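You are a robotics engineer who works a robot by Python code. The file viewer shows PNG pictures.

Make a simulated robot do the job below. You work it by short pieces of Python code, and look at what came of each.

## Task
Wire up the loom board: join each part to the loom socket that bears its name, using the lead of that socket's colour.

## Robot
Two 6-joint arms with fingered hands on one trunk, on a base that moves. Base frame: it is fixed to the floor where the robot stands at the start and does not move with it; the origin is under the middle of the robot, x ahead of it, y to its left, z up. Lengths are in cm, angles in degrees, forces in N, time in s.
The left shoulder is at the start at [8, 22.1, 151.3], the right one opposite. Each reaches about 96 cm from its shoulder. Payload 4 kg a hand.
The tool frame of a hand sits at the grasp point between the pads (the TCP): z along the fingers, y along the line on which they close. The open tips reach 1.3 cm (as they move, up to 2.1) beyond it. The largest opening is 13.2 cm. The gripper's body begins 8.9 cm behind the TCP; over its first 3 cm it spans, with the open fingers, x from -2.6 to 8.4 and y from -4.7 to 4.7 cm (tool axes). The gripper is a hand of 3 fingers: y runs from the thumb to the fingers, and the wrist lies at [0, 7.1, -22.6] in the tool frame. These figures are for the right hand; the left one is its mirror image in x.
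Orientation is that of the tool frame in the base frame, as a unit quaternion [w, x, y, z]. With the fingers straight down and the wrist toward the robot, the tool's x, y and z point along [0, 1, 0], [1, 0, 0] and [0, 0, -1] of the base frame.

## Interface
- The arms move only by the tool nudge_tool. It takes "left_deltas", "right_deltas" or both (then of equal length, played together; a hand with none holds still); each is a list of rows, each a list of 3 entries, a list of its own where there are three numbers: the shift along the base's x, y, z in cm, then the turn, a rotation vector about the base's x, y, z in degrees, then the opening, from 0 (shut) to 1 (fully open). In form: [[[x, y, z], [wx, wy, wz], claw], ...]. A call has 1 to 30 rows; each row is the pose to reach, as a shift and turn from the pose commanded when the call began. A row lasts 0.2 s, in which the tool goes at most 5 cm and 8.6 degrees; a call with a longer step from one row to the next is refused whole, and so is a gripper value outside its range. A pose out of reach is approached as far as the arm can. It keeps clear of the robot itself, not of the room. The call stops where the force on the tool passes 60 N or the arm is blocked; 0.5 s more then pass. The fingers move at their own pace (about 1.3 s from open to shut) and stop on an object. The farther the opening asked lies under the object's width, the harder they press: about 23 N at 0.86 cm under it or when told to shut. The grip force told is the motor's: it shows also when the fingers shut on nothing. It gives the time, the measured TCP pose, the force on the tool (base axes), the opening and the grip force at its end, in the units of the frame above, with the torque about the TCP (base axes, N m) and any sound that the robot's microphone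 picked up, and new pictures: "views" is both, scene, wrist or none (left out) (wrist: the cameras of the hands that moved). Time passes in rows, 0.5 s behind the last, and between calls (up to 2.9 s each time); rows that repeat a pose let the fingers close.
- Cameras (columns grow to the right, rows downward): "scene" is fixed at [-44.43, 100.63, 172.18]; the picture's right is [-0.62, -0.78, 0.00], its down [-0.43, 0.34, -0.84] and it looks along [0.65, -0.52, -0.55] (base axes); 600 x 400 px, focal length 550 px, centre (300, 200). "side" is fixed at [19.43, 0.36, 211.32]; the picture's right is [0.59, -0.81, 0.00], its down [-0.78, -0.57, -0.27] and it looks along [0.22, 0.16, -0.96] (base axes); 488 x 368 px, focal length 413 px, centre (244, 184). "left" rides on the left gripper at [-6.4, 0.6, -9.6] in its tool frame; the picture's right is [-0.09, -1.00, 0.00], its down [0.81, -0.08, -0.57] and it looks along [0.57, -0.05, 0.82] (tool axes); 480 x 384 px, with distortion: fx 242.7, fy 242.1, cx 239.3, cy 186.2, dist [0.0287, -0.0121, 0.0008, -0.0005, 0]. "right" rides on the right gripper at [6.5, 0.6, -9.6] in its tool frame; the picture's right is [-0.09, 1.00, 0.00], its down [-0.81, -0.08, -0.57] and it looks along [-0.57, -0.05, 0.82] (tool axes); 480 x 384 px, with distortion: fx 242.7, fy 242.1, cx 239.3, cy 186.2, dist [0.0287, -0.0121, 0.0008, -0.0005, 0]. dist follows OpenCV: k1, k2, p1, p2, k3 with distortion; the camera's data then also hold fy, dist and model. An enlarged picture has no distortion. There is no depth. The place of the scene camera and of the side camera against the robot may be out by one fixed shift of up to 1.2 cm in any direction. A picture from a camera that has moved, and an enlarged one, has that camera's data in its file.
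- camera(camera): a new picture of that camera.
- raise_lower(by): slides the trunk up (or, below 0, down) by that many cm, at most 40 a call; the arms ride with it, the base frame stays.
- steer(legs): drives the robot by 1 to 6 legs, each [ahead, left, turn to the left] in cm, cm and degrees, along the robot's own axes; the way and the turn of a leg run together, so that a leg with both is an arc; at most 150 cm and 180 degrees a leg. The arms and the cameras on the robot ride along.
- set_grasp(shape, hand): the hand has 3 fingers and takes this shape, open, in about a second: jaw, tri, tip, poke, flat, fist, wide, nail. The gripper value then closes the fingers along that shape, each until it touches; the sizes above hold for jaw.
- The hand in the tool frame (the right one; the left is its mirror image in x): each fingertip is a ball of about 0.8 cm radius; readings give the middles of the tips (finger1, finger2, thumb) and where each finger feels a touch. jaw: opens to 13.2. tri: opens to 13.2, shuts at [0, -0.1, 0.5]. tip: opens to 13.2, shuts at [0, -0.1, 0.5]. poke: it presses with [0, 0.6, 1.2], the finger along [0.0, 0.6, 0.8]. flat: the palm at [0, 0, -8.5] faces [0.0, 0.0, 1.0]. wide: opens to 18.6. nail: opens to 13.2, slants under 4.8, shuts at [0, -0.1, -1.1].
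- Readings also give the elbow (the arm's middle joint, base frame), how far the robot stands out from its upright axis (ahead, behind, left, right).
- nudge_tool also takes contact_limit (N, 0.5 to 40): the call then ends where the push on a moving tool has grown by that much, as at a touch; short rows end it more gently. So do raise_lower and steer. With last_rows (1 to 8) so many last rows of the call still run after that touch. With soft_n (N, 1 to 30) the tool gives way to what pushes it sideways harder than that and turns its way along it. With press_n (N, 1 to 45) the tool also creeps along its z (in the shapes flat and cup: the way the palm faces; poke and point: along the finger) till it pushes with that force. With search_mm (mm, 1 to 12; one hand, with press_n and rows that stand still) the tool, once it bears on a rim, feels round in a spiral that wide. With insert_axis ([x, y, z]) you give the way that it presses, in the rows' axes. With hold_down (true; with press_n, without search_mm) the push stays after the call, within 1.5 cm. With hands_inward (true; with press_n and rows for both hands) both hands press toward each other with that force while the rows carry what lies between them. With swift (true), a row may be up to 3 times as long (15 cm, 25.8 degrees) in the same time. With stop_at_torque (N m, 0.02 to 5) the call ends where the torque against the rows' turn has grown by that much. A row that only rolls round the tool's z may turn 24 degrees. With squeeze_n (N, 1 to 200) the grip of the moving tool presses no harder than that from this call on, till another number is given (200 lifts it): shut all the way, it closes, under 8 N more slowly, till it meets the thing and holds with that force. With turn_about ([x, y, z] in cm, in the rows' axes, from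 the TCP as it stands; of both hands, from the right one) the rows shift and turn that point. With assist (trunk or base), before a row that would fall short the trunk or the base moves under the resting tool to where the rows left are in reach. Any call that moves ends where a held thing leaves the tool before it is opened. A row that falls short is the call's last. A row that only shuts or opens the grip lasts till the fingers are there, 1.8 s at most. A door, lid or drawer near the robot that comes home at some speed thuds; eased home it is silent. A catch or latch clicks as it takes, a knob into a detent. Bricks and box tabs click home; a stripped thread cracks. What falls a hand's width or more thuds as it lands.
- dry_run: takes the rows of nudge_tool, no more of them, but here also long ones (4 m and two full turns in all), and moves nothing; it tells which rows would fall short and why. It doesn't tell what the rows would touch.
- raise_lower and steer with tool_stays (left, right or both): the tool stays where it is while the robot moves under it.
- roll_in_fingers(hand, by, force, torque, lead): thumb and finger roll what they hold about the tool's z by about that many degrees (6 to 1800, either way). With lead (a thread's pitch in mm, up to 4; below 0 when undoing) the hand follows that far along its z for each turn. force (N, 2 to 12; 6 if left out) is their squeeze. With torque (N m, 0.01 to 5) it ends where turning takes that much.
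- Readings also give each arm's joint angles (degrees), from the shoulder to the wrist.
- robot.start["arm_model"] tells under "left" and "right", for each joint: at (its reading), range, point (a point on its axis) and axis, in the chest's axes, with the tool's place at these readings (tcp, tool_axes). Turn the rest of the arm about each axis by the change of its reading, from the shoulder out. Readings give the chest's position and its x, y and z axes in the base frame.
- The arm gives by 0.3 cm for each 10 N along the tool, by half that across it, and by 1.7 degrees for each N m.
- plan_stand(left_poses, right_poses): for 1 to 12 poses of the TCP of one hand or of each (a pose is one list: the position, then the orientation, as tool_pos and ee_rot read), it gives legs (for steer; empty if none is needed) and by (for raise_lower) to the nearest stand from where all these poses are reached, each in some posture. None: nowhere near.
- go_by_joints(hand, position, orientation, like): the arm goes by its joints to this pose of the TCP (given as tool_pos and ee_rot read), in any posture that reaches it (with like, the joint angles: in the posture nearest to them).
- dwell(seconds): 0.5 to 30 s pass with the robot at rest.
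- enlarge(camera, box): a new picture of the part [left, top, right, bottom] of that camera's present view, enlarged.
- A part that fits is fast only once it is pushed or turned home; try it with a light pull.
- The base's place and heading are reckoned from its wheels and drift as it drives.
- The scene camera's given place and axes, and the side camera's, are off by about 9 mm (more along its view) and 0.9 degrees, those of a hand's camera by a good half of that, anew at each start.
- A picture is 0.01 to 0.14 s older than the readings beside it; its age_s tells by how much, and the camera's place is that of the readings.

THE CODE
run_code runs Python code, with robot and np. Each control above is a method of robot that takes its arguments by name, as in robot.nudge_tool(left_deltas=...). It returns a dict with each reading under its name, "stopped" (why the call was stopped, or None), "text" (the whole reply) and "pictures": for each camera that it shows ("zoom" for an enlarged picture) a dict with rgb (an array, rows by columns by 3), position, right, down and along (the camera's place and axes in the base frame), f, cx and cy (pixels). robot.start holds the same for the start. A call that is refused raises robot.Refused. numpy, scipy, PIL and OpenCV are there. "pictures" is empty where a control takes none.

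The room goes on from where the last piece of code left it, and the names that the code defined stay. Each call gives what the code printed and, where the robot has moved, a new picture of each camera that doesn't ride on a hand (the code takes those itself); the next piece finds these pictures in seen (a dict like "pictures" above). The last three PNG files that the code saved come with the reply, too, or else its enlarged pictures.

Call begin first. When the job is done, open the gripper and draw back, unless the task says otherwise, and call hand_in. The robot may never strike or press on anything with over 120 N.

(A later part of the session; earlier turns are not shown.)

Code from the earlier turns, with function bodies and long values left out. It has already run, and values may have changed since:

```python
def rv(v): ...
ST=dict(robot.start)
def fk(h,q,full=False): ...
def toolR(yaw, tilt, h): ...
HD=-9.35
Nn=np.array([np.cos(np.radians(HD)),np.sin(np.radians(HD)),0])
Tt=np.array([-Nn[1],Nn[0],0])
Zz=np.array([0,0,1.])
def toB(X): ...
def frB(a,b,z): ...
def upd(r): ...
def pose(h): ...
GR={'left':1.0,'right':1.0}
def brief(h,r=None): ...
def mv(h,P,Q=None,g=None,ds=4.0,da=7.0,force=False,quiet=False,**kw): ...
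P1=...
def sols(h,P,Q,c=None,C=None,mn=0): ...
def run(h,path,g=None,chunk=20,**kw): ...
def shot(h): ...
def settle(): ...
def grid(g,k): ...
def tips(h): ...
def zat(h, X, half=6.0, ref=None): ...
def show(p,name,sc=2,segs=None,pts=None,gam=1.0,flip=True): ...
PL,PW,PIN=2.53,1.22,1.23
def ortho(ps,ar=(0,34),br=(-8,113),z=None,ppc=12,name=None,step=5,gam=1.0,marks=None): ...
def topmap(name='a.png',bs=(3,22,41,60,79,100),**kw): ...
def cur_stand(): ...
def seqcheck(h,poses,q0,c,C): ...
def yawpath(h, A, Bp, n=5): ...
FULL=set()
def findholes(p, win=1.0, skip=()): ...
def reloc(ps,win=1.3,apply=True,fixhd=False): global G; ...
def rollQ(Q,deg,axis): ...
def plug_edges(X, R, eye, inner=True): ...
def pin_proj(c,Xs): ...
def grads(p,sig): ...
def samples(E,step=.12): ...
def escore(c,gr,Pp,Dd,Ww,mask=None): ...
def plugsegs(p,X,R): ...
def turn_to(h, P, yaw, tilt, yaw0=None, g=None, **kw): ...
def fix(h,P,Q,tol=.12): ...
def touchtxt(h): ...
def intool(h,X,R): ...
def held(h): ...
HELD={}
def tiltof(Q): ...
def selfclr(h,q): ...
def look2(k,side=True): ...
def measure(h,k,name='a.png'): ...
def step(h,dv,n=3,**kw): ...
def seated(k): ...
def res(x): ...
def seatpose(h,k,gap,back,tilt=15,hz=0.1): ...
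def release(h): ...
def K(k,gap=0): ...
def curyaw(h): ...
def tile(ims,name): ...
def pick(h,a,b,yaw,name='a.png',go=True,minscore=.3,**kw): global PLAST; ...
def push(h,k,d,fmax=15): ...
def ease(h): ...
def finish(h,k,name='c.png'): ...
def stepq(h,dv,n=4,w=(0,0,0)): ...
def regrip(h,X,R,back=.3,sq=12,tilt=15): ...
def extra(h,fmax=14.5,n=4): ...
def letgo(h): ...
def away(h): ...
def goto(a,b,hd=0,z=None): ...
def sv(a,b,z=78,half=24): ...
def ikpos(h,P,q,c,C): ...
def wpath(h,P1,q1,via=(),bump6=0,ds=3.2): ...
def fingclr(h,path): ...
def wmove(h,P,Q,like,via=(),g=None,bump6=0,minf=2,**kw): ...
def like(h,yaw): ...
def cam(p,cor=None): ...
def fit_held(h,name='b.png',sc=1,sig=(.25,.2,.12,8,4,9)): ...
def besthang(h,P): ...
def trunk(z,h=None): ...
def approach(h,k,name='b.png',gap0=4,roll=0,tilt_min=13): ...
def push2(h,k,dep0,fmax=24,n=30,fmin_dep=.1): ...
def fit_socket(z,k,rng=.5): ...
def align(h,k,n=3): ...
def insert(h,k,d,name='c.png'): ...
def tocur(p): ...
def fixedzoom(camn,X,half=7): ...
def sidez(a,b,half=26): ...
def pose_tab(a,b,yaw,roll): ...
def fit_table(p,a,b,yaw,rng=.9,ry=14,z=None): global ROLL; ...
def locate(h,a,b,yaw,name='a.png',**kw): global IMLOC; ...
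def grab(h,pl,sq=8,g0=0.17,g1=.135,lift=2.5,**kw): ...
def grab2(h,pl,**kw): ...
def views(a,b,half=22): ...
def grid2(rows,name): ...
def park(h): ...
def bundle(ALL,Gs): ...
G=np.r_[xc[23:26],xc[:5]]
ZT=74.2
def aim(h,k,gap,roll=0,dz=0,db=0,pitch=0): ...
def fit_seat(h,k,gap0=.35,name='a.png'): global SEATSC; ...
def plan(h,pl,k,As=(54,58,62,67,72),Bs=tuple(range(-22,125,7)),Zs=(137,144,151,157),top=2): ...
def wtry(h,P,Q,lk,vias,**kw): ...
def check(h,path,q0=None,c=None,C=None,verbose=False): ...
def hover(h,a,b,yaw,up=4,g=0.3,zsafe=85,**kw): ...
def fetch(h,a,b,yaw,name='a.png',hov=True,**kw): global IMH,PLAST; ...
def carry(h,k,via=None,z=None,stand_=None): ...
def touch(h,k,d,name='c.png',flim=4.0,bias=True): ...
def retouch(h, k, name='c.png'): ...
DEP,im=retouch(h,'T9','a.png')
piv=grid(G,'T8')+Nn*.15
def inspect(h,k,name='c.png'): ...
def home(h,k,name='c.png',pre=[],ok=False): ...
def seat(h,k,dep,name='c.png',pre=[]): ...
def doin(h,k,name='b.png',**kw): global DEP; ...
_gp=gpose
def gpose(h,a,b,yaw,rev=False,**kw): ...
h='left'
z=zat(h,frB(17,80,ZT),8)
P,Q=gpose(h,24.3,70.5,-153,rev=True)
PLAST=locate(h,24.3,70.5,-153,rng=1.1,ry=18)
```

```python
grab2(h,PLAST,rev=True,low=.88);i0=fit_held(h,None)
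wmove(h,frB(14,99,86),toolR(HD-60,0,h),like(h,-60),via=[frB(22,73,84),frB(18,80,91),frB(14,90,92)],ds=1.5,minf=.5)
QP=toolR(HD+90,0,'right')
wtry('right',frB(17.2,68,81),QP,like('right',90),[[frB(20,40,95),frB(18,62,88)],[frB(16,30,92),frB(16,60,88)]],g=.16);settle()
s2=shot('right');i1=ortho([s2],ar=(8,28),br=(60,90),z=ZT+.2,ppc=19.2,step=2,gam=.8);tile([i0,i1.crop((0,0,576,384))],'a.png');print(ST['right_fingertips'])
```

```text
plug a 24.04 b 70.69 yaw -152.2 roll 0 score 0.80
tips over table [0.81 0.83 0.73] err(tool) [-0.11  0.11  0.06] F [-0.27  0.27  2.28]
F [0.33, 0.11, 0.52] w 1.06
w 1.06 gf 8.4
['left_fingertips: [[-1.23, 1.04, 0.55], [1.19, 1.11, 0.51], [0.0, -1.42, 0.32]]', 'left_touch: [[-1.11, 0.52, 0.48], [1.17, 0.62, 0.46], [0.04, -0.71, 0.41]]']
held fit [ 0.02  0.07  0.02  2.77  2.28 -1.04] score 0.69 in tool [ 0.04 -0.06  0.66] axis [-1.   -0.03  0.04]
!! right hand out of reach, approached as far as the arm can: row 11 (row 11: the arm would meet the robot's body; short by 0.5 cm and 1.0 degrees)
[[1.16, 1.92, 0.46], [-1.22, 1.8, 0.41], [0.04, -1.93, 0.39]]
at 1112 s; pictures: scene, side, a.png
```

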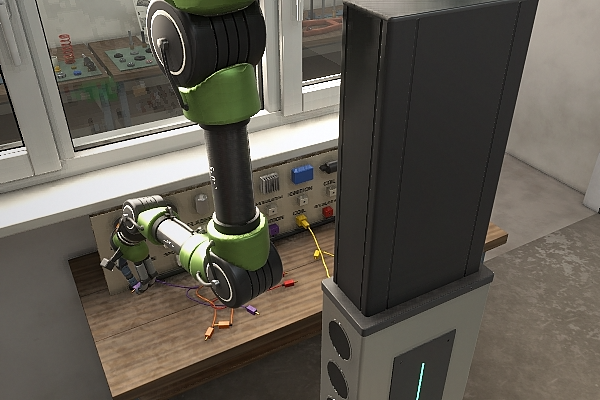

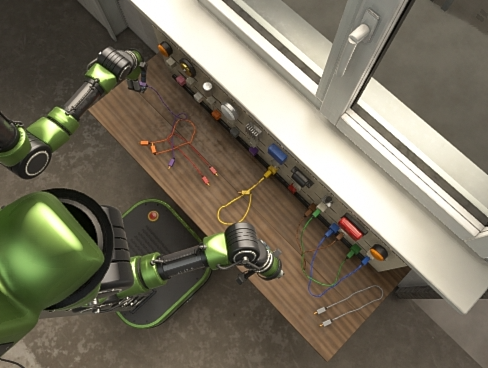

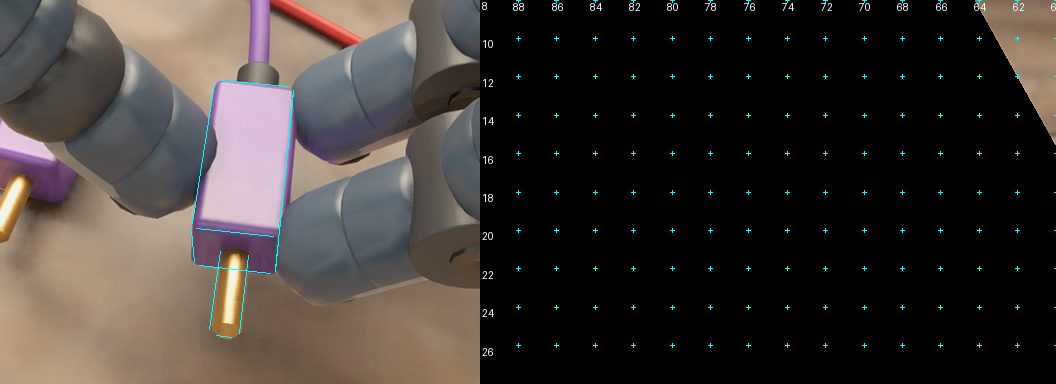

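```python
print(ST['right_joint angles'],selfclr('right',ST['right_joint angles']),fk('right',ST['right_joint angles'],True)[2][3]);brief('right')
def selfclr(h,q):
    el=fk(h,q,True)[2][3];return np.hypot(max(el[0]+6,0),max(abs(el[1])-10,0))-9.6
B=toB(pose('right')[0]);mv('right',frB(B[0]-5,B[1],B[2]-2),force=True,quiet=True)
wtry('right',frB(17.2,68,81),QP,like('right',90),[[frB(15,45,91),frB(17,62,87)],[frB(13,40,92),frB(15,60,87)]],g=.16);settle()
s2=shot('right');ortho([s2],ar=(8,28),br=(64,90),z=ZT+.2,ppc=19.2,step=2,gam=.8,name='a.png')
```

```text
[27.7, -23.8, 0.0, 123.8, -28.1, -75.5, -108.5] -0.8686499924688222 [ -2.71 -16.66 -35.84]
right P [32.34  2.67 95.76] B [25.1  27.82 95.76] F [-0.6, 1.3, -0.4] w 2.17 gf 0.1 stop None
at 1117 s; pictures: scene, side, a.png
```

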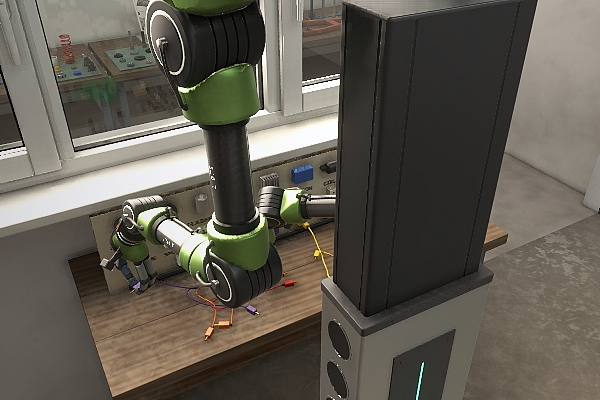

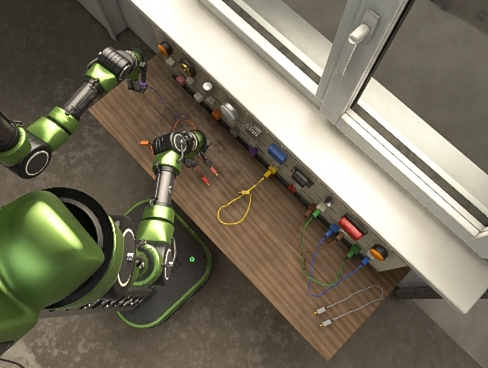

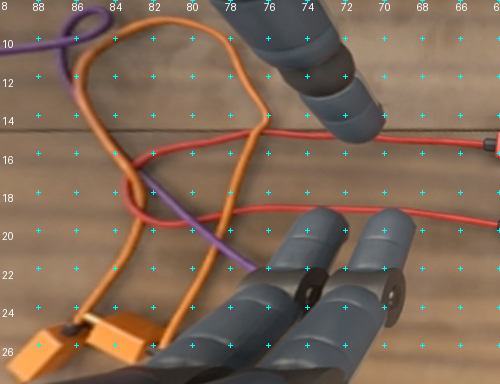

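```python
PP=frB(17.05,69,0)
mv('right',PP+[0,0,77.5],QP,force=True,quiet=True);fix('right',PP+[0,0,77.5],QP,.1)
mv('right',PP+[0,0,76.1],QP,ds=.4,contact_limit=3,force=True,quiet=True)
r=upd(robot.nudge_tool(right_deltas=[[[0,0,0],[0,0,0],GR['right']]]*10,press_n=8,hold_down=True));print(tips('right')[:,2]-ZT,ST['right_force'])
ims=[show(shot('right'),None,1,gam=.8)]
for b,z in [(112,84),(122,84),(130,86)]:
    r=mv(h,frB(14,b,z),toolR(HD-45,0,h),ds=1,contact_limit=3,force=True,quiet=True);settle();print(toB(pose(h)[0]),ST['left_mean force'],ST['left_joint angles']);ims.append(show(shot('right'),None,1,gam=.8))
    if r['stopped']:break
tile(ims[1:],'a.png');touchtxt(h)
```

```text
[0.98 0.89 0.9 ] [-2.7, -3.6, 9.1]
[ 14.22 112.18  84.31] [0.08, 0.3, 0.19] [32.9, -3.2, 0.0, 87.2, -11.5, -45.4, -162.0]
!! left hand out of reach, approached as far as the arm can: row 9 (row 9: joint 6 at its end (1 is at the shoulder); short by 1.1 cm and 1.0 degrees)
[ 13.73 119.81  84.  ] [-0.04, -0.52, -0.27] [41.2, 4.8, 0.0, 77.4, -5.7, -42.5, -172.1]
!! left hand out of reach, approached as far as the arm can: row 2 (row 2: joint 6 at its end (1 is at the shoulder); short by 1.1 cm and 1.0 degrees)
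[ 13.52 120.69  84.19] [0.1, -0.43, -0.21] [41.9, 5.8, 0.0, 76.5, -5.5, -42.7, -172.5]
['left_fingertips: [[-1.23, 1.04, 0.55], [1.19, 1.11, 0.51], [0.02, -1.39, 0.34]]', 'left_touch: [[-1.09, 0.57, 0.54], [1.18, 0.51, 0.47], [-0.01, -0.71, 0.37]]']
at 1137 s; pictures: scene, side, a.png
```

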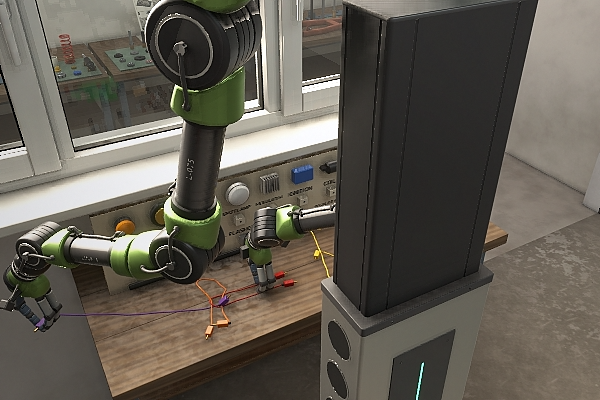

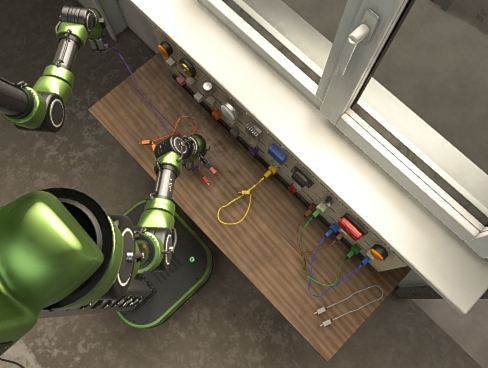

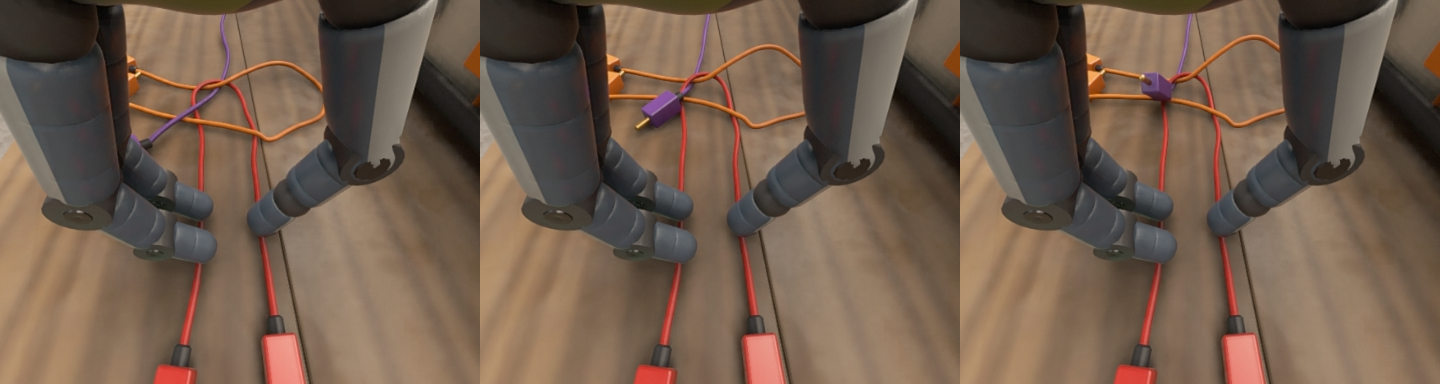

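```python
mv(h,frB(14,120.5,84),toolR(HD-15,0,h),force=True,quiet=True);ims=[]
for b,z in [(123,84),(126,84),(131,85)]:
    r=mv(h,frB(14,b,z),toolR(HD-15,0,h),ds=.5,contact_limit=3,force=True,quiet=True);settle();print(toB(pose(h)[0]),ST['left_mean force']);ims.append(show(zat('right',frB(17,82,ZT),8),None,1,gam=.8))
    if r['stopped']:break
tile(ims,'a.png');touchtxt(h)
```

```text
[ 13.93 123.03  84.09] [0.08, -1.03, -0.33]
[ 13.87 125.78  84.02] [0.15, -0.43, -0.32]
[ 14.18 131.09  84.92] [-0.18, -0.36, -0.36]
['left_fingertips: [[-1.23, 1.04, 0.55], [1.22, 1.17, 0.43], [-0.03, -1.38, 0.32]]', 'left_touch: [[-1.12, 0.53, 0.51], [1.25, 0.61, 0.44], [-0.05, -0.8, 0.4]]']
at 1148 s; pictures: scene, side, a.png
```

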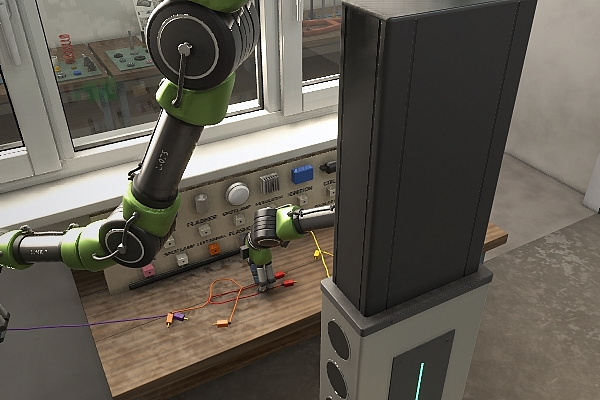

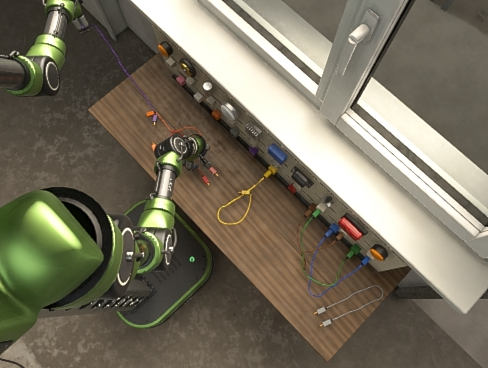

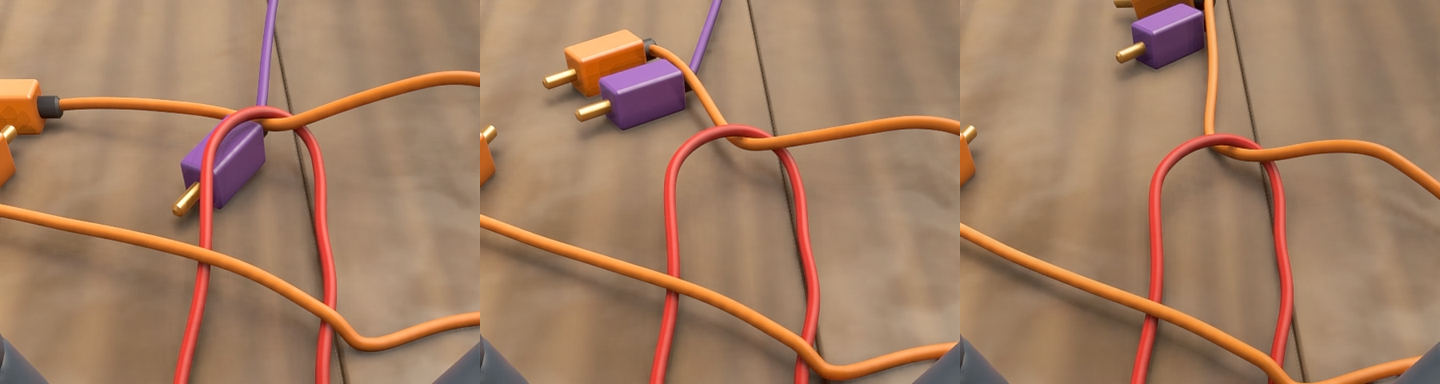

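```python
tile([show(fixedzoom('scene',frB(17,91,ZT),8),None,1,flip=False).resize((552,368)),show(sidez(17,91,9),None,1,flip=False)],'a.png')
```

```text
at 1148 s; pictures: a.png
```

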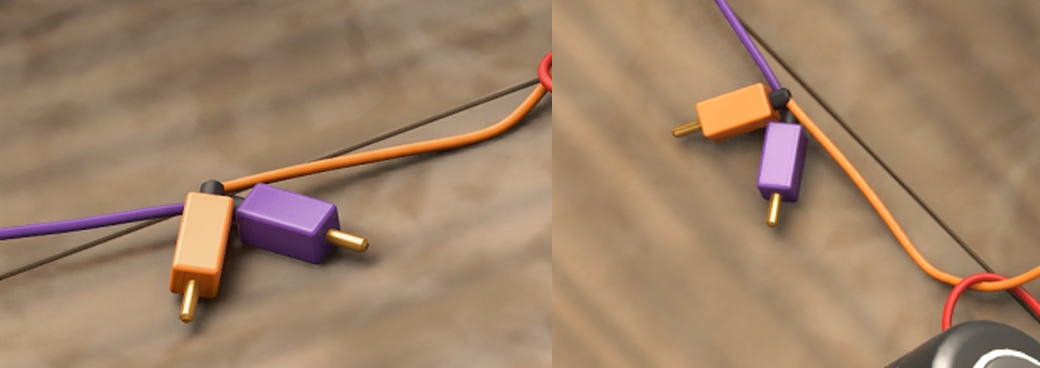

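```python
wmove(h,frB(17,108,113),toolR(HD-20,35,h),like(h,-20),via=[frB(15,124,98)],ds=1.5);ims=[]
for a,b,z in [(17,105,117.5),(17,103,121)]:
    mv(h,frB(a,b,z),ds=.6,force=True,quiet=True);settle();ims.append(show(fixedzoom('scene',frB(17,93,ZT+2),13),None,1,flip=False))
tile(ims,'a.png');print(ST['left_joint angles'])
```

```text
!! left hand out of reach, approached as far as the arm can: row 1 (row 1: joint 3 at its end (1 is at the shoulder); short by 0.8 cm and 0.0 degrees)
[40.5, -12.1, 0.0, 146.7, 3.5, -83.4, -135.7]
at 1158 s; pictures: scene, side, a.png
```

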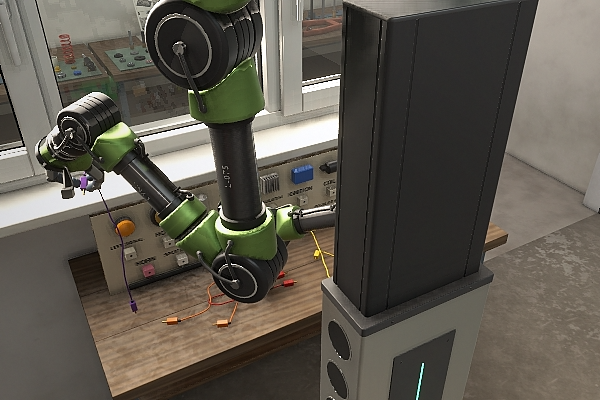

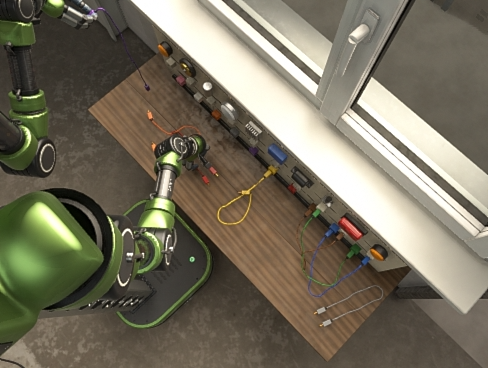

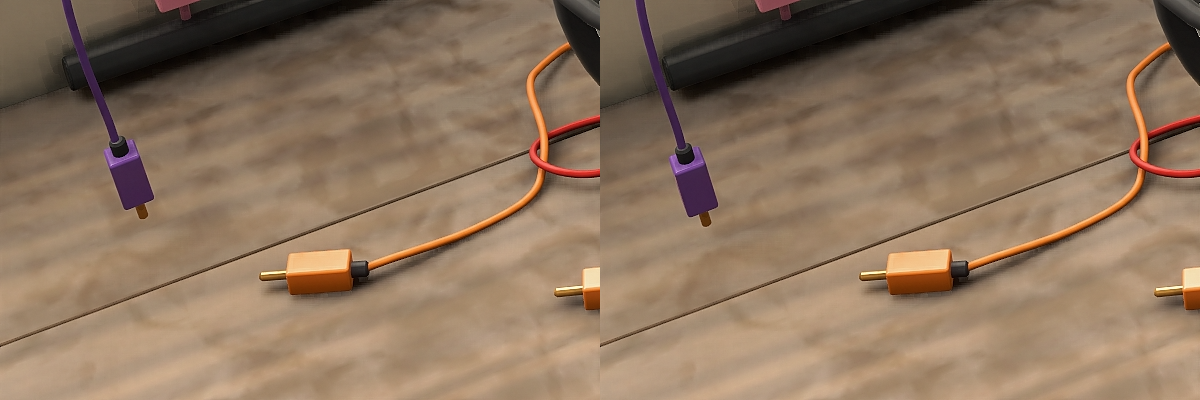

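```python
wmove(h,frB(17,101,116),toolR(HD-10,35,h),like(h,-10),ds=1);upd(robot.dwell(seconds=2))
P1,Q1=gpose(h,27,98,-100,rev=True)
wtry(h,P1+[0,0,2.5],Q1,like(h,80),[[frB(18,104,109),frB(21,107,100),frB(24,106,90),frB(26,102,82)],[frB(16,104,109),frB(17,107,98),frB(21,106,85),frB(26,102,80)]],ds=1.5)
mv(h,P1-[0,0,.3],Q1,ds=.4,contact_limit=3,force=True,quiet=True)
def drop(h,up=5):
    run(h,[pose(h)]*2,0.2);P,Q=pose(h);mv(h,P+[0,0,up],ds=1,g=.3,force=True,quiet=True);settle()
drop(h)
hover(h,19,93,110);PLAST=locate(h,19,93,110,rng=1.5,ry=25);show(shot(h),'b.png',1,gam=.8)
```

```text
Traceback (most recent call last):
  File "code123", line 2, in <module>
    wmove(h,frB(17,101,116),toolR(HD-10,35,h),like(h,-10),ds=1);upd(robot.dwell(seconds=2))
    ~~~~~^^^^^^^^^^^^^^^^^^^^^^^^^^^^^^^^^^^^^^^^^^^^^^^^^^^^^^
  File "code77", line 24, in wmove
    q1,e=ik(h,P,Q,like);assert e<.2 and margin(h,q1).min()>1,('ik',q1,e)
                               ^^^^^^^^^^^^^^^^^^^^^^^^^^^^^
AssertionError: ('ik', array([  23.62,  -18.57,    0.  ,  148.72,  -17.72,  -81.81, -115.32]), np.float64(0.0004850101556458727))
at 1158 s; pictures: none, as the robot has not moved
```

```python
wmove(h,frB(16,103,112),toolR(HD-20,32,h),like(h,-20),ds=1)
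P1,Q1=gpose(h,27,98,-100,rev=True)
wtry(h,P1+[0,0,2.5],Q1,like(h,80),[[frB(18,106,104),frB(21,107,97),frB(24,106,89),frB(26,102,82)],[frB(15,106,104),frB(15,107,94),frB(18,106,84),frB(24,102,79)]],ds=1.5)
mv(h,P1-[0,0,.3],Q1,ds=.4,contact_limit=3,force=True,quiet=True)
def drop(h,up=5):
    run(h,[pose(h)]*2,0.2);P,Q=pose(h);mv(h,P+[0,0,up],ds=1,g=.3,force=True,quiet=True);settle()
drop(h)
hover(h,19,93,110);PLAST=locate(h,19,93,110,rng=1.5,ry=25);show(shot(h),'b.png',1,gam=.8)
```

```text
STOPPED stopped in row 9 (left hand): the force on the tool changed by as much as was asked; the commanded pose now lies on the row's line, as far along as the tool got
plug a 19.42 b 93.07 yaw 117.5 roll 0 score 0.48
at 1178 s; pictures: scene, side, a.png, b.png
```

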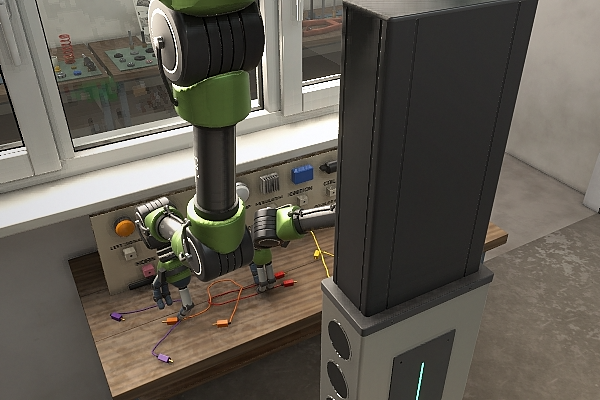

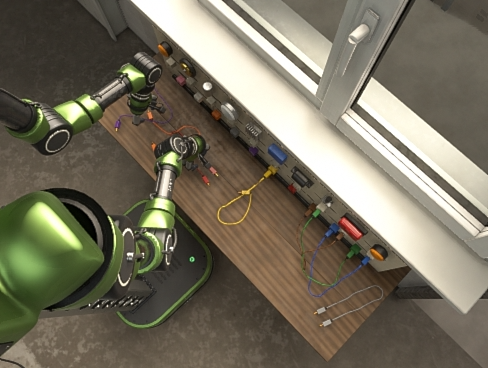

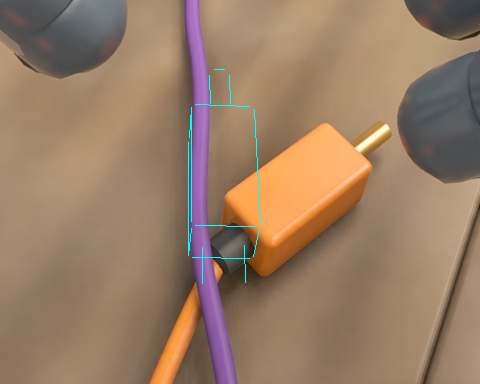

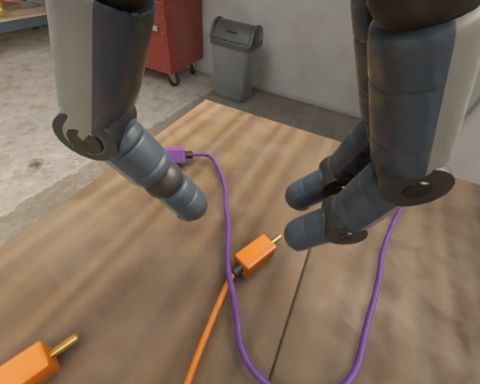

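```python
P,Q=pose('right');mv('right',P+[0,0,6],Q,ds=1,force=True,quiet=True)
wmove('right',frB(16,45,92),toolR(HD+10,15,'right'),like('right',10));park('right')
P,Q=pose(h);wtry(h,frB(18,118,92),toolR(HD+30,12,h),like(h,30),[[P+[0,0,4]],[frB(16,105,85)]]);park(h)
topmap(bs=(41,60,79,100),br=(35,113),ppc=13)
```

```text
at 1197 s; pictures: scene, side, a.png
```

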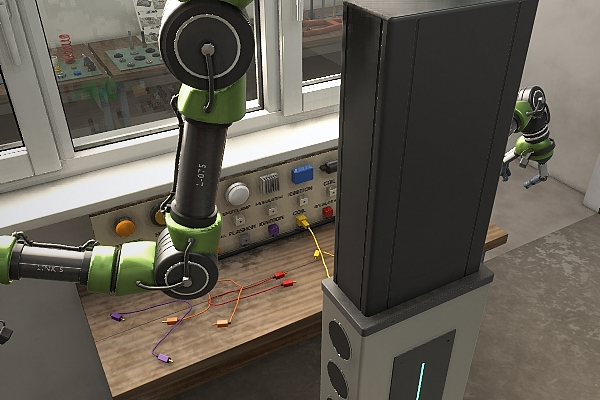

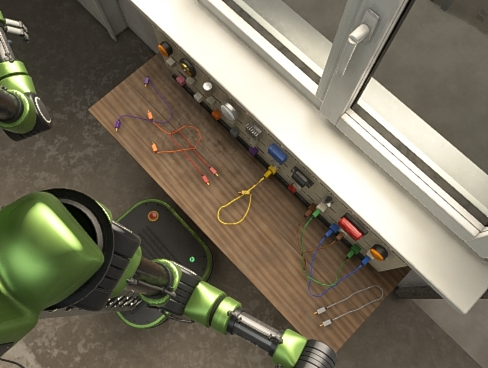

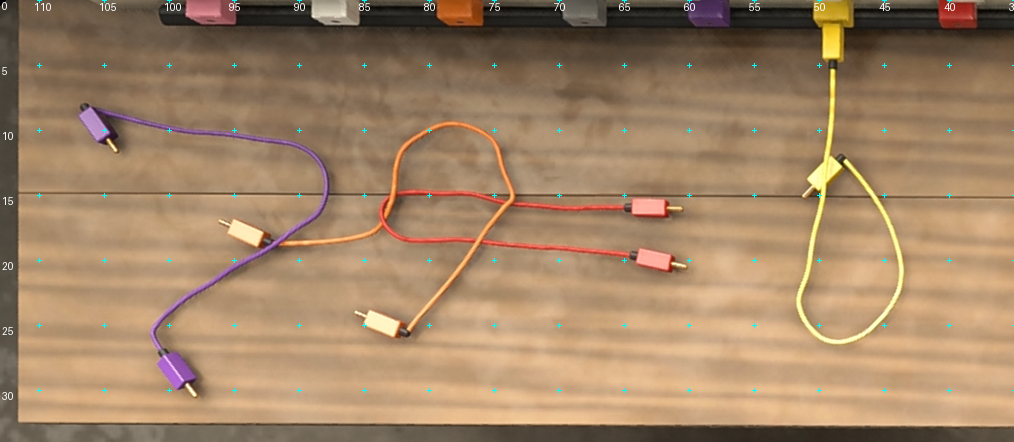

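```python
goto(62,93,0,155)
QL=toolR(HD-121,0,'left');print(sols('left',frB(15,84.5,75.6),QL),sols('right',*gpose('right',16,62.8,-93)),sols('right',*gpose('right',20,62.4,-105)))
```

```text
stand [ 62.2  93.5  -0.1 154.8]
[([-39.0, 24.0, 0.0, 28.0, -23.0, -13.0, -151.0], 21), ([-39.0, 24.0, 0.0, 28.0, 157.0, 13.0, 29.0], 7)] [([7.0, 26.0, 0.0, 25.0, -9.0, -86.0, 2.0], 23)] [([10.0, 16.0, 0.0, 42.0, -3.0, -94.0, 9.0], 21)]
at 1201 s; pictures: scene, side
```

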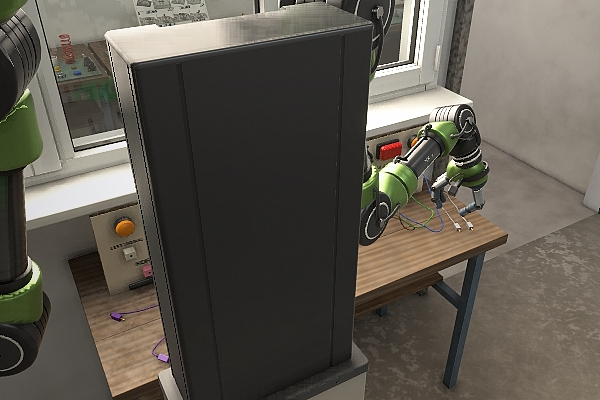

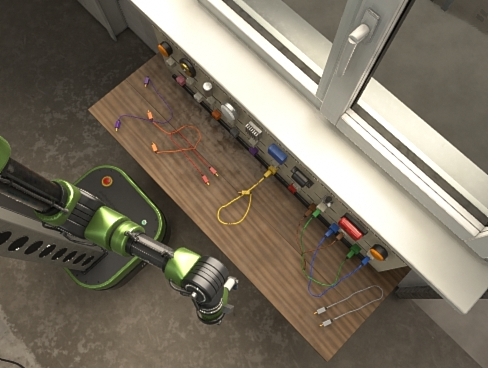

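```python
import inspect as _ins
print(cur_stand())
im=topmap(bs=(55,112),br=None) if False else None
```

```text
(np.float64(62.23169311723916), np.float64(93.45826854241072), np.float64(-0.05187707222303217), np.float64(154.84))
at 1201 s; pictures: none, as the robot has not moved
```

```python
topmap(bs=(60,79,100))
```

```text
at 1201 s; pictures: a.png
```

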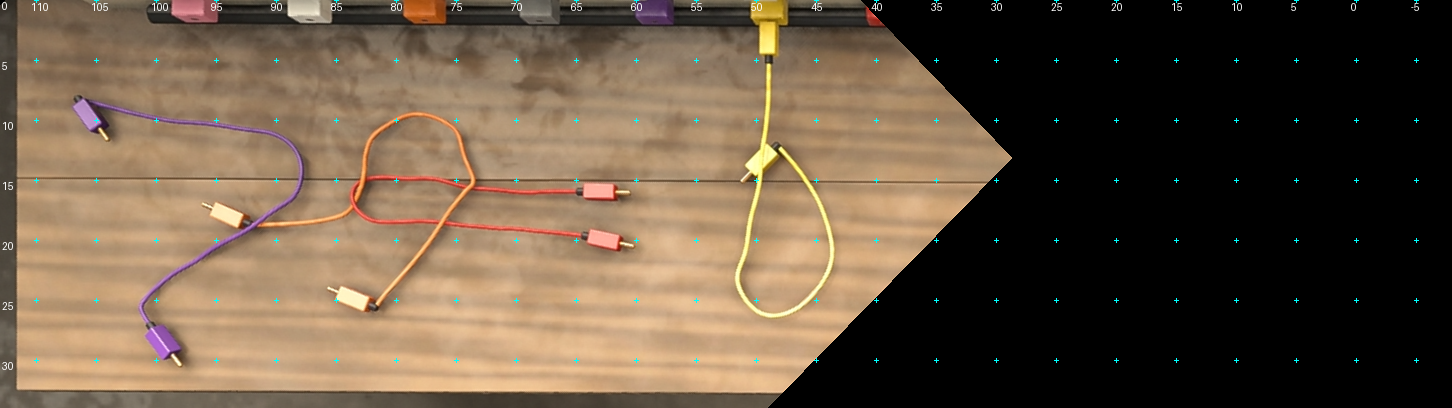

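```python
import time
for hh in('left','right'):
    for pl in[(28.4,99.2,-143),(9.5,105.3,-145)]:
        try: print(hh,pl,plan(hh,pl,'B4'))
        except Exception as e: print(hh,pl,'ERR',e)
```

```text
left (28.4, 99.2, -143) []
left (9.5, 105.3, -145) []
right B4 (21, (62, 93, 0, 144), [-40.0, 6.0, 0.0, 76.0, 35.0, -88.0, 93.0], [9.0, 11.0, 0.0, 75.0, -40.0, -72.0, -86.0])
right B4 (32, (62, 93, 0, 151), [-40.0, 11.0, 0.0, 57.0, 37.0, -77.0, 84.0], [9.0, 15.0, 0.0, 58.0, -44.0, -62.0, -76.0])
right (28.4, 99.2, -143) [(21, (62, 93, 0, 144), [-40.0, 6.0, 0.0, 76.0, 35.0, -88.0, 93.0], [9.0, 11.0, 0.0, 75.0, -40.0, -72.0, -86.0]), (32, (62, 93, 0, 151), [-40.0, 11.0, 0.0, 57.0, 37.0, -77.0, 84.0], [9.0, 15.0, 0.0, 58.0, -44.0, -62.0, -76.0]), (15, (62, 93, 0, 157), [-40.0, 22.0, 0.0, 27.0, 41.0, -62.0, 72.0], [9.0, 24.0, 0.0, 32.0, -52.0, -50.0, -61.0]), (14, (62, 90, 0, 137), [-43.0, 8.0, 0.0, 86.0, 36.0, -95.0, 102.0], [5.0, 10.0, 0.0, 88.0, -39.0, -84.0, -91.0]), (24, (62, 90, 0, 144), [-43.0, 9.0, 0.0, 71.0, 36.0, -85.0, 95.0], [5.0, 11.0, 0.0, 76.0, -41.0, -74.0, -83.0]), (33, (62, 90, 0, 151), [-43.0, 15.0, 0.0, 51.0, 37.0, -74.0, 86.0], [5.0, 14.0, 0.0, 59.0, -44.0, -64.0, -73.0]), (18, (62, 97, 0, 144), [-35.0, 2.0, 0.0, 80.0, 35.0, -91.0, 89.0], [14.0, 13.0, 0.0, 73.0, -39.0, -68.0, -90.0]), (28, (62, 97, 0, 151), [-35.0, 6.0, 0.0, 63.0, 35.0, -80.0, 82.0], [14.0, 17.0, 0.0, 55.0, -44.0, -58.0, -79.0]), (14, (62, 97, 0, 157), [-35.0, 15.0, 0.0, 39.0, 38.0, -68.0, 72.0], [14.0, 27.0, 0.0, 26.0, -55.0, -46.0, -62.0]), (23, (67, 90, 0, 144), [-39.0, 16.0, 0.0, 62.0, 35.0, -86.0, 90.0], [4.0, 20.0, 0.0, 63.0, -41.0, -72.0, -80.0]), (25, (67, 90, 0, 151), [-39.0, 24.0, 0.0, 37.0, 38.0, -72.0, 79.0], [4.0, 25.0, 0.0, 42.0, -46.0, -60.0, -68.0]), (17, (67, 97, 0, 144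), [-31.0, 9.0, 0.0, 72.0, 34.0, -92.0, 85.0], [12.0, 22.0, 0.0, 60.0, -40.0, -66.0, -86.0]), (25, (67, 97, 0, 151), [-31.0, 14.0, 0.0, 52.0, 35.0, -80.0, 77.0], [12.0, 28.0, 0.0, 37.0, -47.0, -54.0, -73.0]), (24, (72, 90, 0, 144), [-35.0, 24.0, 0.0, 50.0, 35.0, -84.0, 85.0], [4.0, 30.0, 0.0, 46.0, -43.0, -68.0, -75.0]), (17, (72, 97, 0, 144), [-28.0, 17.0, 0.0, 61.0, 34.0, -91.0, 81.0], [11.0, 33.0, 0.0, 42.0, -43.0, -62.0, -80.0]), (20, (62, 83, 0, 137), [-49.0, 16.0, 0.0, 75.0, 36.0, -90.0, 105.0], [-4.0, 10.0, 0.0, 88.0, -41.0, -89.0, -84.0]), (29, (62, 83, 0, 144), [-49.0, 19.0, 0.0, 59.0, 37.0, -79.0, 97.0], [-4.0, 11.0, 0.0, 76.0, -42.0, -80.0, -76.0]), (18, (62, 83, 0, 151), [-49.0, 28.0, 0.0, 30.0, 41.0, -64.0, 85.0], [-4.0, 14.0, 0.0, 59.0, -44.0, -70.0, -67.0]), (23, (62, 104, 0, 151), [-26.0, 1.0, 0.0, 70.0, 33.0, -86.0, 75.0], [22.0, 21.0, 0.0, 48.0, -43.0, -51.0, -84.0]), (19, (67, 83, 0, 137), [-45.0, 22.0, 0.0, 66.0, 36.0, -90.0, 100.0], [-4.0, 18.0, 0.0, 77.0, -41.0, -87.0, -82.0]), (30, (67, 83, 0, 144), [-45.0, 26.0, 0.0, 47.0, 37.0, -78.0, 92.0], [-4.0, 19.0, 0.0, 63.0, -42.0, -77.0, -74.0]), (20, (72, 83, 0, 137), [-41.0, 29.0, 0.0, 54.0, 36.0, -88.0, 95.0], [-3.0, 27.0, 0.0, 64.0, -41.0, -83.0, -80.0]), (14, (72, 83, 0, 144), [-41.0, 38.0, 0.0, 26.0, 37.0, -73.0, 83.0], [-3.0, 30.0, 0.0, 47.0, -43.0, -73.0, -70.0]), (13, (67, 90, 0, 137), [-39.0, 14.0, 0.0, 78.0, 36.0, -96.0, 97.0], [4.0, 18.0, 0.0, 77.0, -39.0, -82.0, -89.0]), (17, (62, 111, 0, 151), [-15.0, -3.0, 0.0, 74.0, 29.0, -92.0, 66.0], [29.0, 29.0, 0.0, 35.0, -45.0, -42.0, -86.0]), (13, (72, 90, 0, 137), [-35.0, 21.0, 0.0, 68.0, 35.0, -96.0, 93.0], [4.0, 27.0, 0.0, 64.0, -40.0, -78.0, -85.0]), (12, (62, 93, 0, 137), [-40.0, 4.0, 0.0, 89.0, 36.0, -98.0, 100.0], [9.0, 11.0, 0.0, 88.0, -38.0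, -81.0, -94.0]), (12, (62, 104, 0, 144), [-26.0, -3.0, 0.0, 86.0, 33.0, -97.0, 82.0], [22.0, 16.0, 0.0, 68.0, -37.0, -62.0, -96.0]), (11, (67, 104, 0, 144), [-23.0, 4.0, 0.0, 78.0, 32.0, -98.0, 79.0], [20.0, 25.0, 0.0, 54.0, -39.0, -60.0, -91.0]), (11, (72, 104, 0, 144), [-20.0, 12.0, 0.0, 69.0, 32.0, -97.0, 76.0], [18.0, 39.0, 0.0, 32.0, -44.0, -54.0, -82.0]), (9, (62, 97, 0, 137), [-35.0, 1.0, 0.0, 94.0, 36.0, -101.0, 96.0], [14.0, 12.0, 0.0, 86.0, -37.0, -78.0, -97.0]), (9, (67, 104, 0, 151), [-23.0, 8.0, 0.0, 60.0, 32.0, -86.0, 72.0], [20.0, 37.0, 0.0, 21.0, -52.0, -44.0, -71.0]), (7, (67, 97, 0, 137), [-31.0, 7.0, 0.0, 86.0, 35.0, -102.0, 92.0], [12.0, 20.0, 0.0, 75.0, -38.0, -76.0, -94.0]), (7, (72, 97, 0, 137), [-28.0, 14.0, 0.0, 77.0, 34.0, -102.0, 88.0], [11.0, 29.0, 0.0, 61.0, -39.0, -73.0, -90.0]), (6, (62, 111, 0, 144), [-15.0, -7.0, 0.0, 90.0, 30.0, -103.0, 72.0], [29.0, 22.0, 0.0, 60.0, -35.0, -56.0, -101.0]), (6, (67, 111, 0, 144), [-13.0, 0.0, 0.0, 82.0, 30.0, -103.0, 71.0], [27.0, 32.0, 0.0, 43.0, -39.0, -52.0, -94.0]), (3, (62, 104, 0, 137), [-26.0, -5.0, 0.0, 100.0, 35.0, -107.0, 89.0], [22.0, 15.0, 0.0, 81.0, -34.0, -72.0, -104.0]), (2, (67, 104, 0, 137), [-23.0, 2.0, 0.0, 92.0, 34.0, -108.0, 86.0], [20.0, 23.0, 0.0, 70.0, -36.0, -70.0, -100.0]), (2, (72, 104, 0, 137), [-20.0, 10.0, 0.0, 83.0, 33.0, -108.0, 82.0], [18.0, 32.0, 0.0, 55.0, -37.0, -67.0, -94.0]), (-99, (72, 97, 0, 151), [-28.0, 25.0, 0.0, 35.0, 35.0, -77.0, 71.0], [11.0, 37.0, 0.0, 25.0, -46.0, -51.0, -71.0]), (-99, (62, 104, 0, 157), [-26.0, 7.0, 0.0, 50.0, 34.0, -75.0, 68.0], [22.0, 26.0, 0.0, 31.0, -50.0, -41.0, -74.0]), (-99, (67, 104, 0, 157), [-23.0, 17.0, 0.0, 35.0, 34.0, -73.0, 63.0], [20.0, 30.0, 0.0, 29.0, -43.0, -41.0, -79.0]), (-99, (72, 104, 0, 151), [-20.0, 18.0, 0.0, 47.0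, 31.0, -84.0, 68.0], [18.0, 35.0, 0.0, 30.0, -42.0, -48.0, -82.0]), (-99, (62, 111, 0, 157), [-15.0, 3.0, 0.0, 55.0, 30.0, -81.0, 60.0], [29.0, 44.0, 0.0, -3.0, -65.0, -26.0, -60.0]), (-99, (67, 111, 0, 151), [-13.0, 5.0, 0.0, 65.0, 29.0, -92.0, 64.0], [27.0, 50.0, 0.0, -3.0, -59.0, -32.0, -66.0]), (-99, (67, 111, 0, 157), [-13.0, 12.0, 0.0, 43.0, 29.0, -79.0, 57.0], [27.0, 48.0, 0.0, -7.0, -57.0, -24.0, -66.0]), (-99, (72, 111, 0, 144), [-11.0, 8.0, 0.0, 73.0, 29.0, -103.0, 68.0], [24.0, 55.0, 0.0, -1.0, -53.0, -38.0, -72.0]), (-99, (72, 111, 0, 151), [-11.0, 14.0, 0.0, 53.0, 28.0, -90.0, 61.0], [24.0, 54.0, 0.0, -7.0, -52.0, -31.0, -71.0])]
right B4 (18, (62, 93, 0, 137), [-32.0, 43.0, 0.0, 30.0, 35.0, -84.0, 83.0], [9.0, 11.0, 0.0, 88.0, -38.0, -81.0, -94.0])
right B4 (18, (62, 97, 0, 137), [-29.0, 36.0, 0.0, 43.0, 34.0, -90.0, 84.0], [14.0, 12.0, 0.0, 86.0, -37.0, -78.0, -97.0])
right (9.5, 105.3, -145) [(18, (62, 93, 0, 137), [-32.0, 43.0, 0.0, 30.0, 35.0, -84.0, 83.0], [9.0, 11.0, 0.0, 88.0, -38.0, -81.0, -94.0]), (18, (62, 97, 0, 137), [-29.0, 36.0, 0.0, 43.0, 34.0, -90.0, 84.0], [14.0, 12.0, 0.0, 86.0, -37.0, -78.0, -97.0]), (18, (62, 104, 0, 144), [-23.0, 36.0, 0.0, 30.0, 33.0, -83.0, 72.0], [22.0, 16.0, 0.0, 68.0, -37.0, -62.0, -96.0]), (15, (67, 104, 0, 137), [-21.0, 41.0, 0.0, 34.0, 32.0, -91.0, 75.0], [20.0, 23.0, 0.0, 70.0, -36.0, -70.0, -100.0]), (16, (62, 111, 0, 144), [-16.0, 28.0, 0.0, 43.0, 30.0, -91.0, 69.0], [29.0, 22.0, 0.0, 60.0, -35.0, -56.0, -101.0]), (11, (62, 104, 0, 137), [-23.0, 28.0, 0.0, 56.0, 33.0, -98.0, 82.0], [22.0, 15.0, 0.0, 81.0, -34.0, -72.0, -104.0]), (9, (67, 111, 0, 137), [-14.0, 34.0, 0.0, 46.0, 30.0, -99.0, 72.0], [27.0, 28.0, 0.0, 62.0, -34.0, -64.0, -104.0]), (5, (62, 111, 0, 137), [-16.0, 24.0, 0.0, 63.0, 32.0, -104.0, 77.0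], [29.0, 20.0, 0.0, 74.0, -32.0, -66.0, -109.0])]
at 1201 s; pictures: none, as the robot has not moved
```

```python
h='right'
trunk(150)
hover(h,28.4,99.2,-143)
try: reloc([shot(h)],win=1.3,apply=False)
except Exception as e: print('no reloc',e)
ok=fetch(h,28.4,99.2,-143,hov=False)
```

```text
numpy/_core/fromnumeric.py:3860: RuntimeWarning: Mean of empty slice.
  return _methods._mean(a, axis=axis, dtype=dtype,
numpy/_core/_methods.py:144: RuntimeWarning: invalid value encountered in scalar divide
  ret = ret.dtype.type(ret / rcount)
reloc [0. 0. 0. 0.] {}
plug a 28.59 b 98.70 yaw -142.6 roll 30 score 0.74
plug a 28.63 b 98.81 yaw -142.8 roll 30 score 0.77
tips over table [0.93 1.33 0.99] err(tool) [-0.03  0.08  0.07] F [-0.03  0.47  1.29]
F [0.5, -0.83, 2.02] w 1.17
w 1.14 gf 7.7
['right_fingertips: [[1.19, 1.33, 0.54], [-1.2, 1.42, 0.54], [0.06, -1.2, 0.27]]', 'right_touch: [[1.22, 0.8, 0.5], [-1.05, 0.86, 0.53], [0.0, -0.55, 0.4]]']
held fit [ -0.05   0.25  -0.14 -18.55   1.41  -0.54] score 0.61 in tool [0.1  0.16 0.58] axis [-0.98  0.01  0.2 ]
GOOD
at 1226 s; pictures: scene, side, a.png
```

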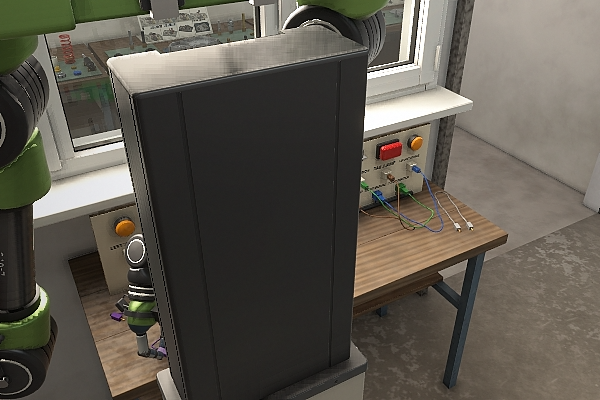

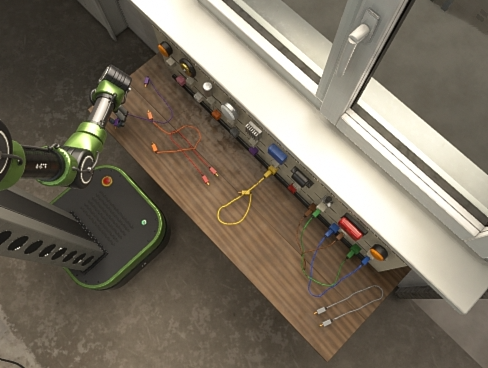

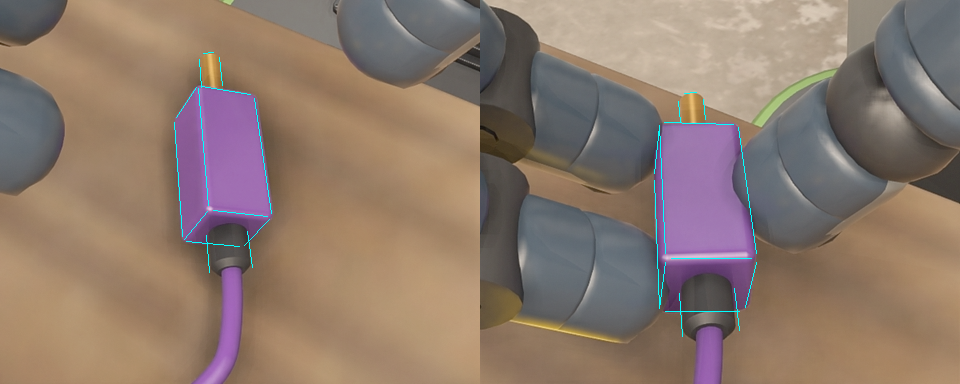

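```python
P,Q=pose(h);mv(h,P+[0,0,4],Q,force=True,quiet=True)
Bk=K('B4');P=frB(13,Bk[1],84);Q=toolR(HD,18,h)
wtry(h,P,Q,like(h,0),[[frB(20,96,93),frB(13,88,98),frB(11,70,92)],[frB(20,96,90),frB(13,88,94),frB(11,70,90)],[frB(18,94,88),frB(12,75,88)]],ds=2.4);settle();brief(h)
reloc([shot(h)],win=1.3,fixhd=False)
topmap(bs=(60,79,100))
```

```text
right P [48.64 29.77 84.15] B [12.95 57.01 84.15] F [-0.2, -0.3, -1.0] w 1.08 gf 7.9 stop None
reloc [0.43 0.55 0.17 0.15] {'B2': 0.2, 'B4': 0.1, 'B6': 0.4, 'T4': 0.3}
at 1238 s; pictures: scene, side, a.png
```

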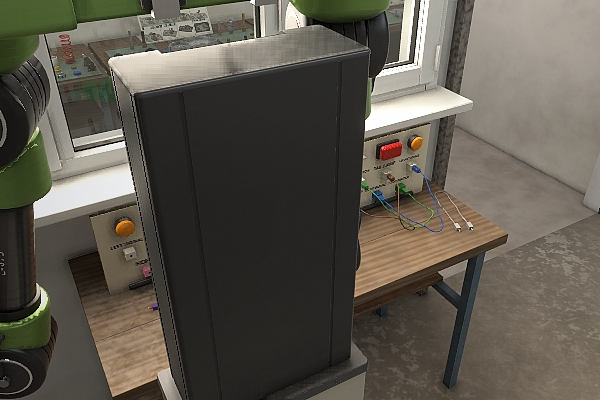

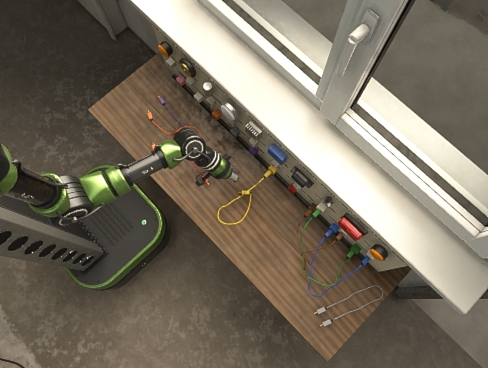

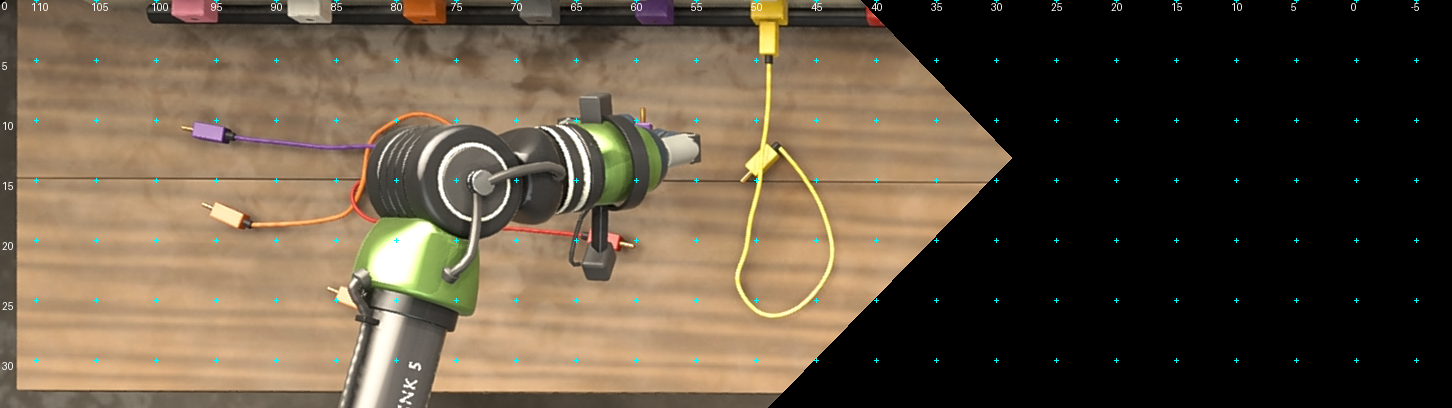

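```python
reloc([shot(h)],win=1.0,fixhd=True)
ok=doin(h,'B4');print(ok,FULL)
```

```text
reloc [ 0.   -0.01 -0.    0.16] {'B2': 0.3, 'B4': 0.1, 'B6': 0.3, 'T4': 0.2, 'T6': 0.4}
held fit [ 0.01 -0.04 -0.01 -0.96 -1.48 -0.38] score 0.65 in tool [0.09 0.12 0.59] axis [-0.98 -0.    0.17]
meas: gap 1.19 db 0.09 dz -0.17 yaw 0.7 pitch 3.2 | plug 0.63 ring 0.99 shift 0.00 -0.01
meas: gap 0.50 db 0.06 dz 0.07 yaw 0.2 pitch 3.1 | plug 0.63 ring 0.99 shift 0.07 0.01
meas: gap 0.42 db 0.02 dz -0.06 yaw 0.3 pitch 4.3 | plug 0.62 ring 0.99 shift -0.08 -0.02
tilt 12.9 q [9.3, 12.8, 0.0, 61.9, -43.1, -62.4, -78.2]
touch -0.20:0.1 -0.20:-0.1 0.05:-0.0 0.08:1.3 0.23:1.7 0.28:3.5 0.34:3.4 0.38:4.4 []
B4 0.49:4 0.53:6 0.58:9 0.60:11 0.61:13 0.57:15 Flat 1.0 1.8 T [-0.    0.08  0.11] NO SNAP
held fit [-0.14  0.09  0.01 -1.97  9.1   1.05] score 0.51 in tool [0.2  0.13 0.58] axis [-0.95  0.04  0.3 ]
seat B4: gap 0.59 roll 10 pitch -0.6 yaw 1.8 shift -0.10 -0.01 scores [0.58 0.48]
regrip err [-0.09 -0.09 -0.18] F [-0.12, 0.91, 0.28] w 1.12
['right_fingertips: [[1.21, 1.17, 0.46], [-1.13, 1.33, 0.5], [0.0, -1.35, 0.22]]', 'right_touch: [[1.11, 0.57, 0.49], [-1.19, 0.8, 0.37], [0.21, -0.62, 0.36]]']
B4 0.64:1 0.66:4 0.70:6 0.81:9 0.86:9 0.83:11 0.96:13 0.98:14 1.02:17 Flat -0.4 1.2 T [0.02 0.04 0.1 ] NO SNAP
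seat B4: gap 0.57 roll 9 pitch -3.6 yaw 1.7 shift 0.08 -0.00 scores [0.59 0.58]
regrip err [-0.12  0.09 -0.12] F [-0.11, 0.29, -0.34] w 0.75
['right_fingertips: [[1.22, 1.03, 0.58], [-1.25, 1.22, 0.52], [0.05, -1.32, 0.41]]', 'right_touch: [[0.8, 0.61, 0.63], [-1.25, 0.54, 0.52], [-0.07, -0.69, 0.38]]']
B4 0.66:3 0.70:5 0.73:7 0.73:8 0.86:8['heard: snap'] Flat 1.0 0.7 T [0.01 0.07 0.02] SNAP
extra 0.04:9 0.06:10
seat B4: gap 0.32 roll 10 pitch -4.3 yaw -1.5 shift 0.02 0.02 scores [0.55 0.5 ]
True {'B5', 'T8', 'B7', 'B4', 'B8', 'T9', 'B9', 'T7'}
at 1305 s; pictures: scene, side, b.png
```

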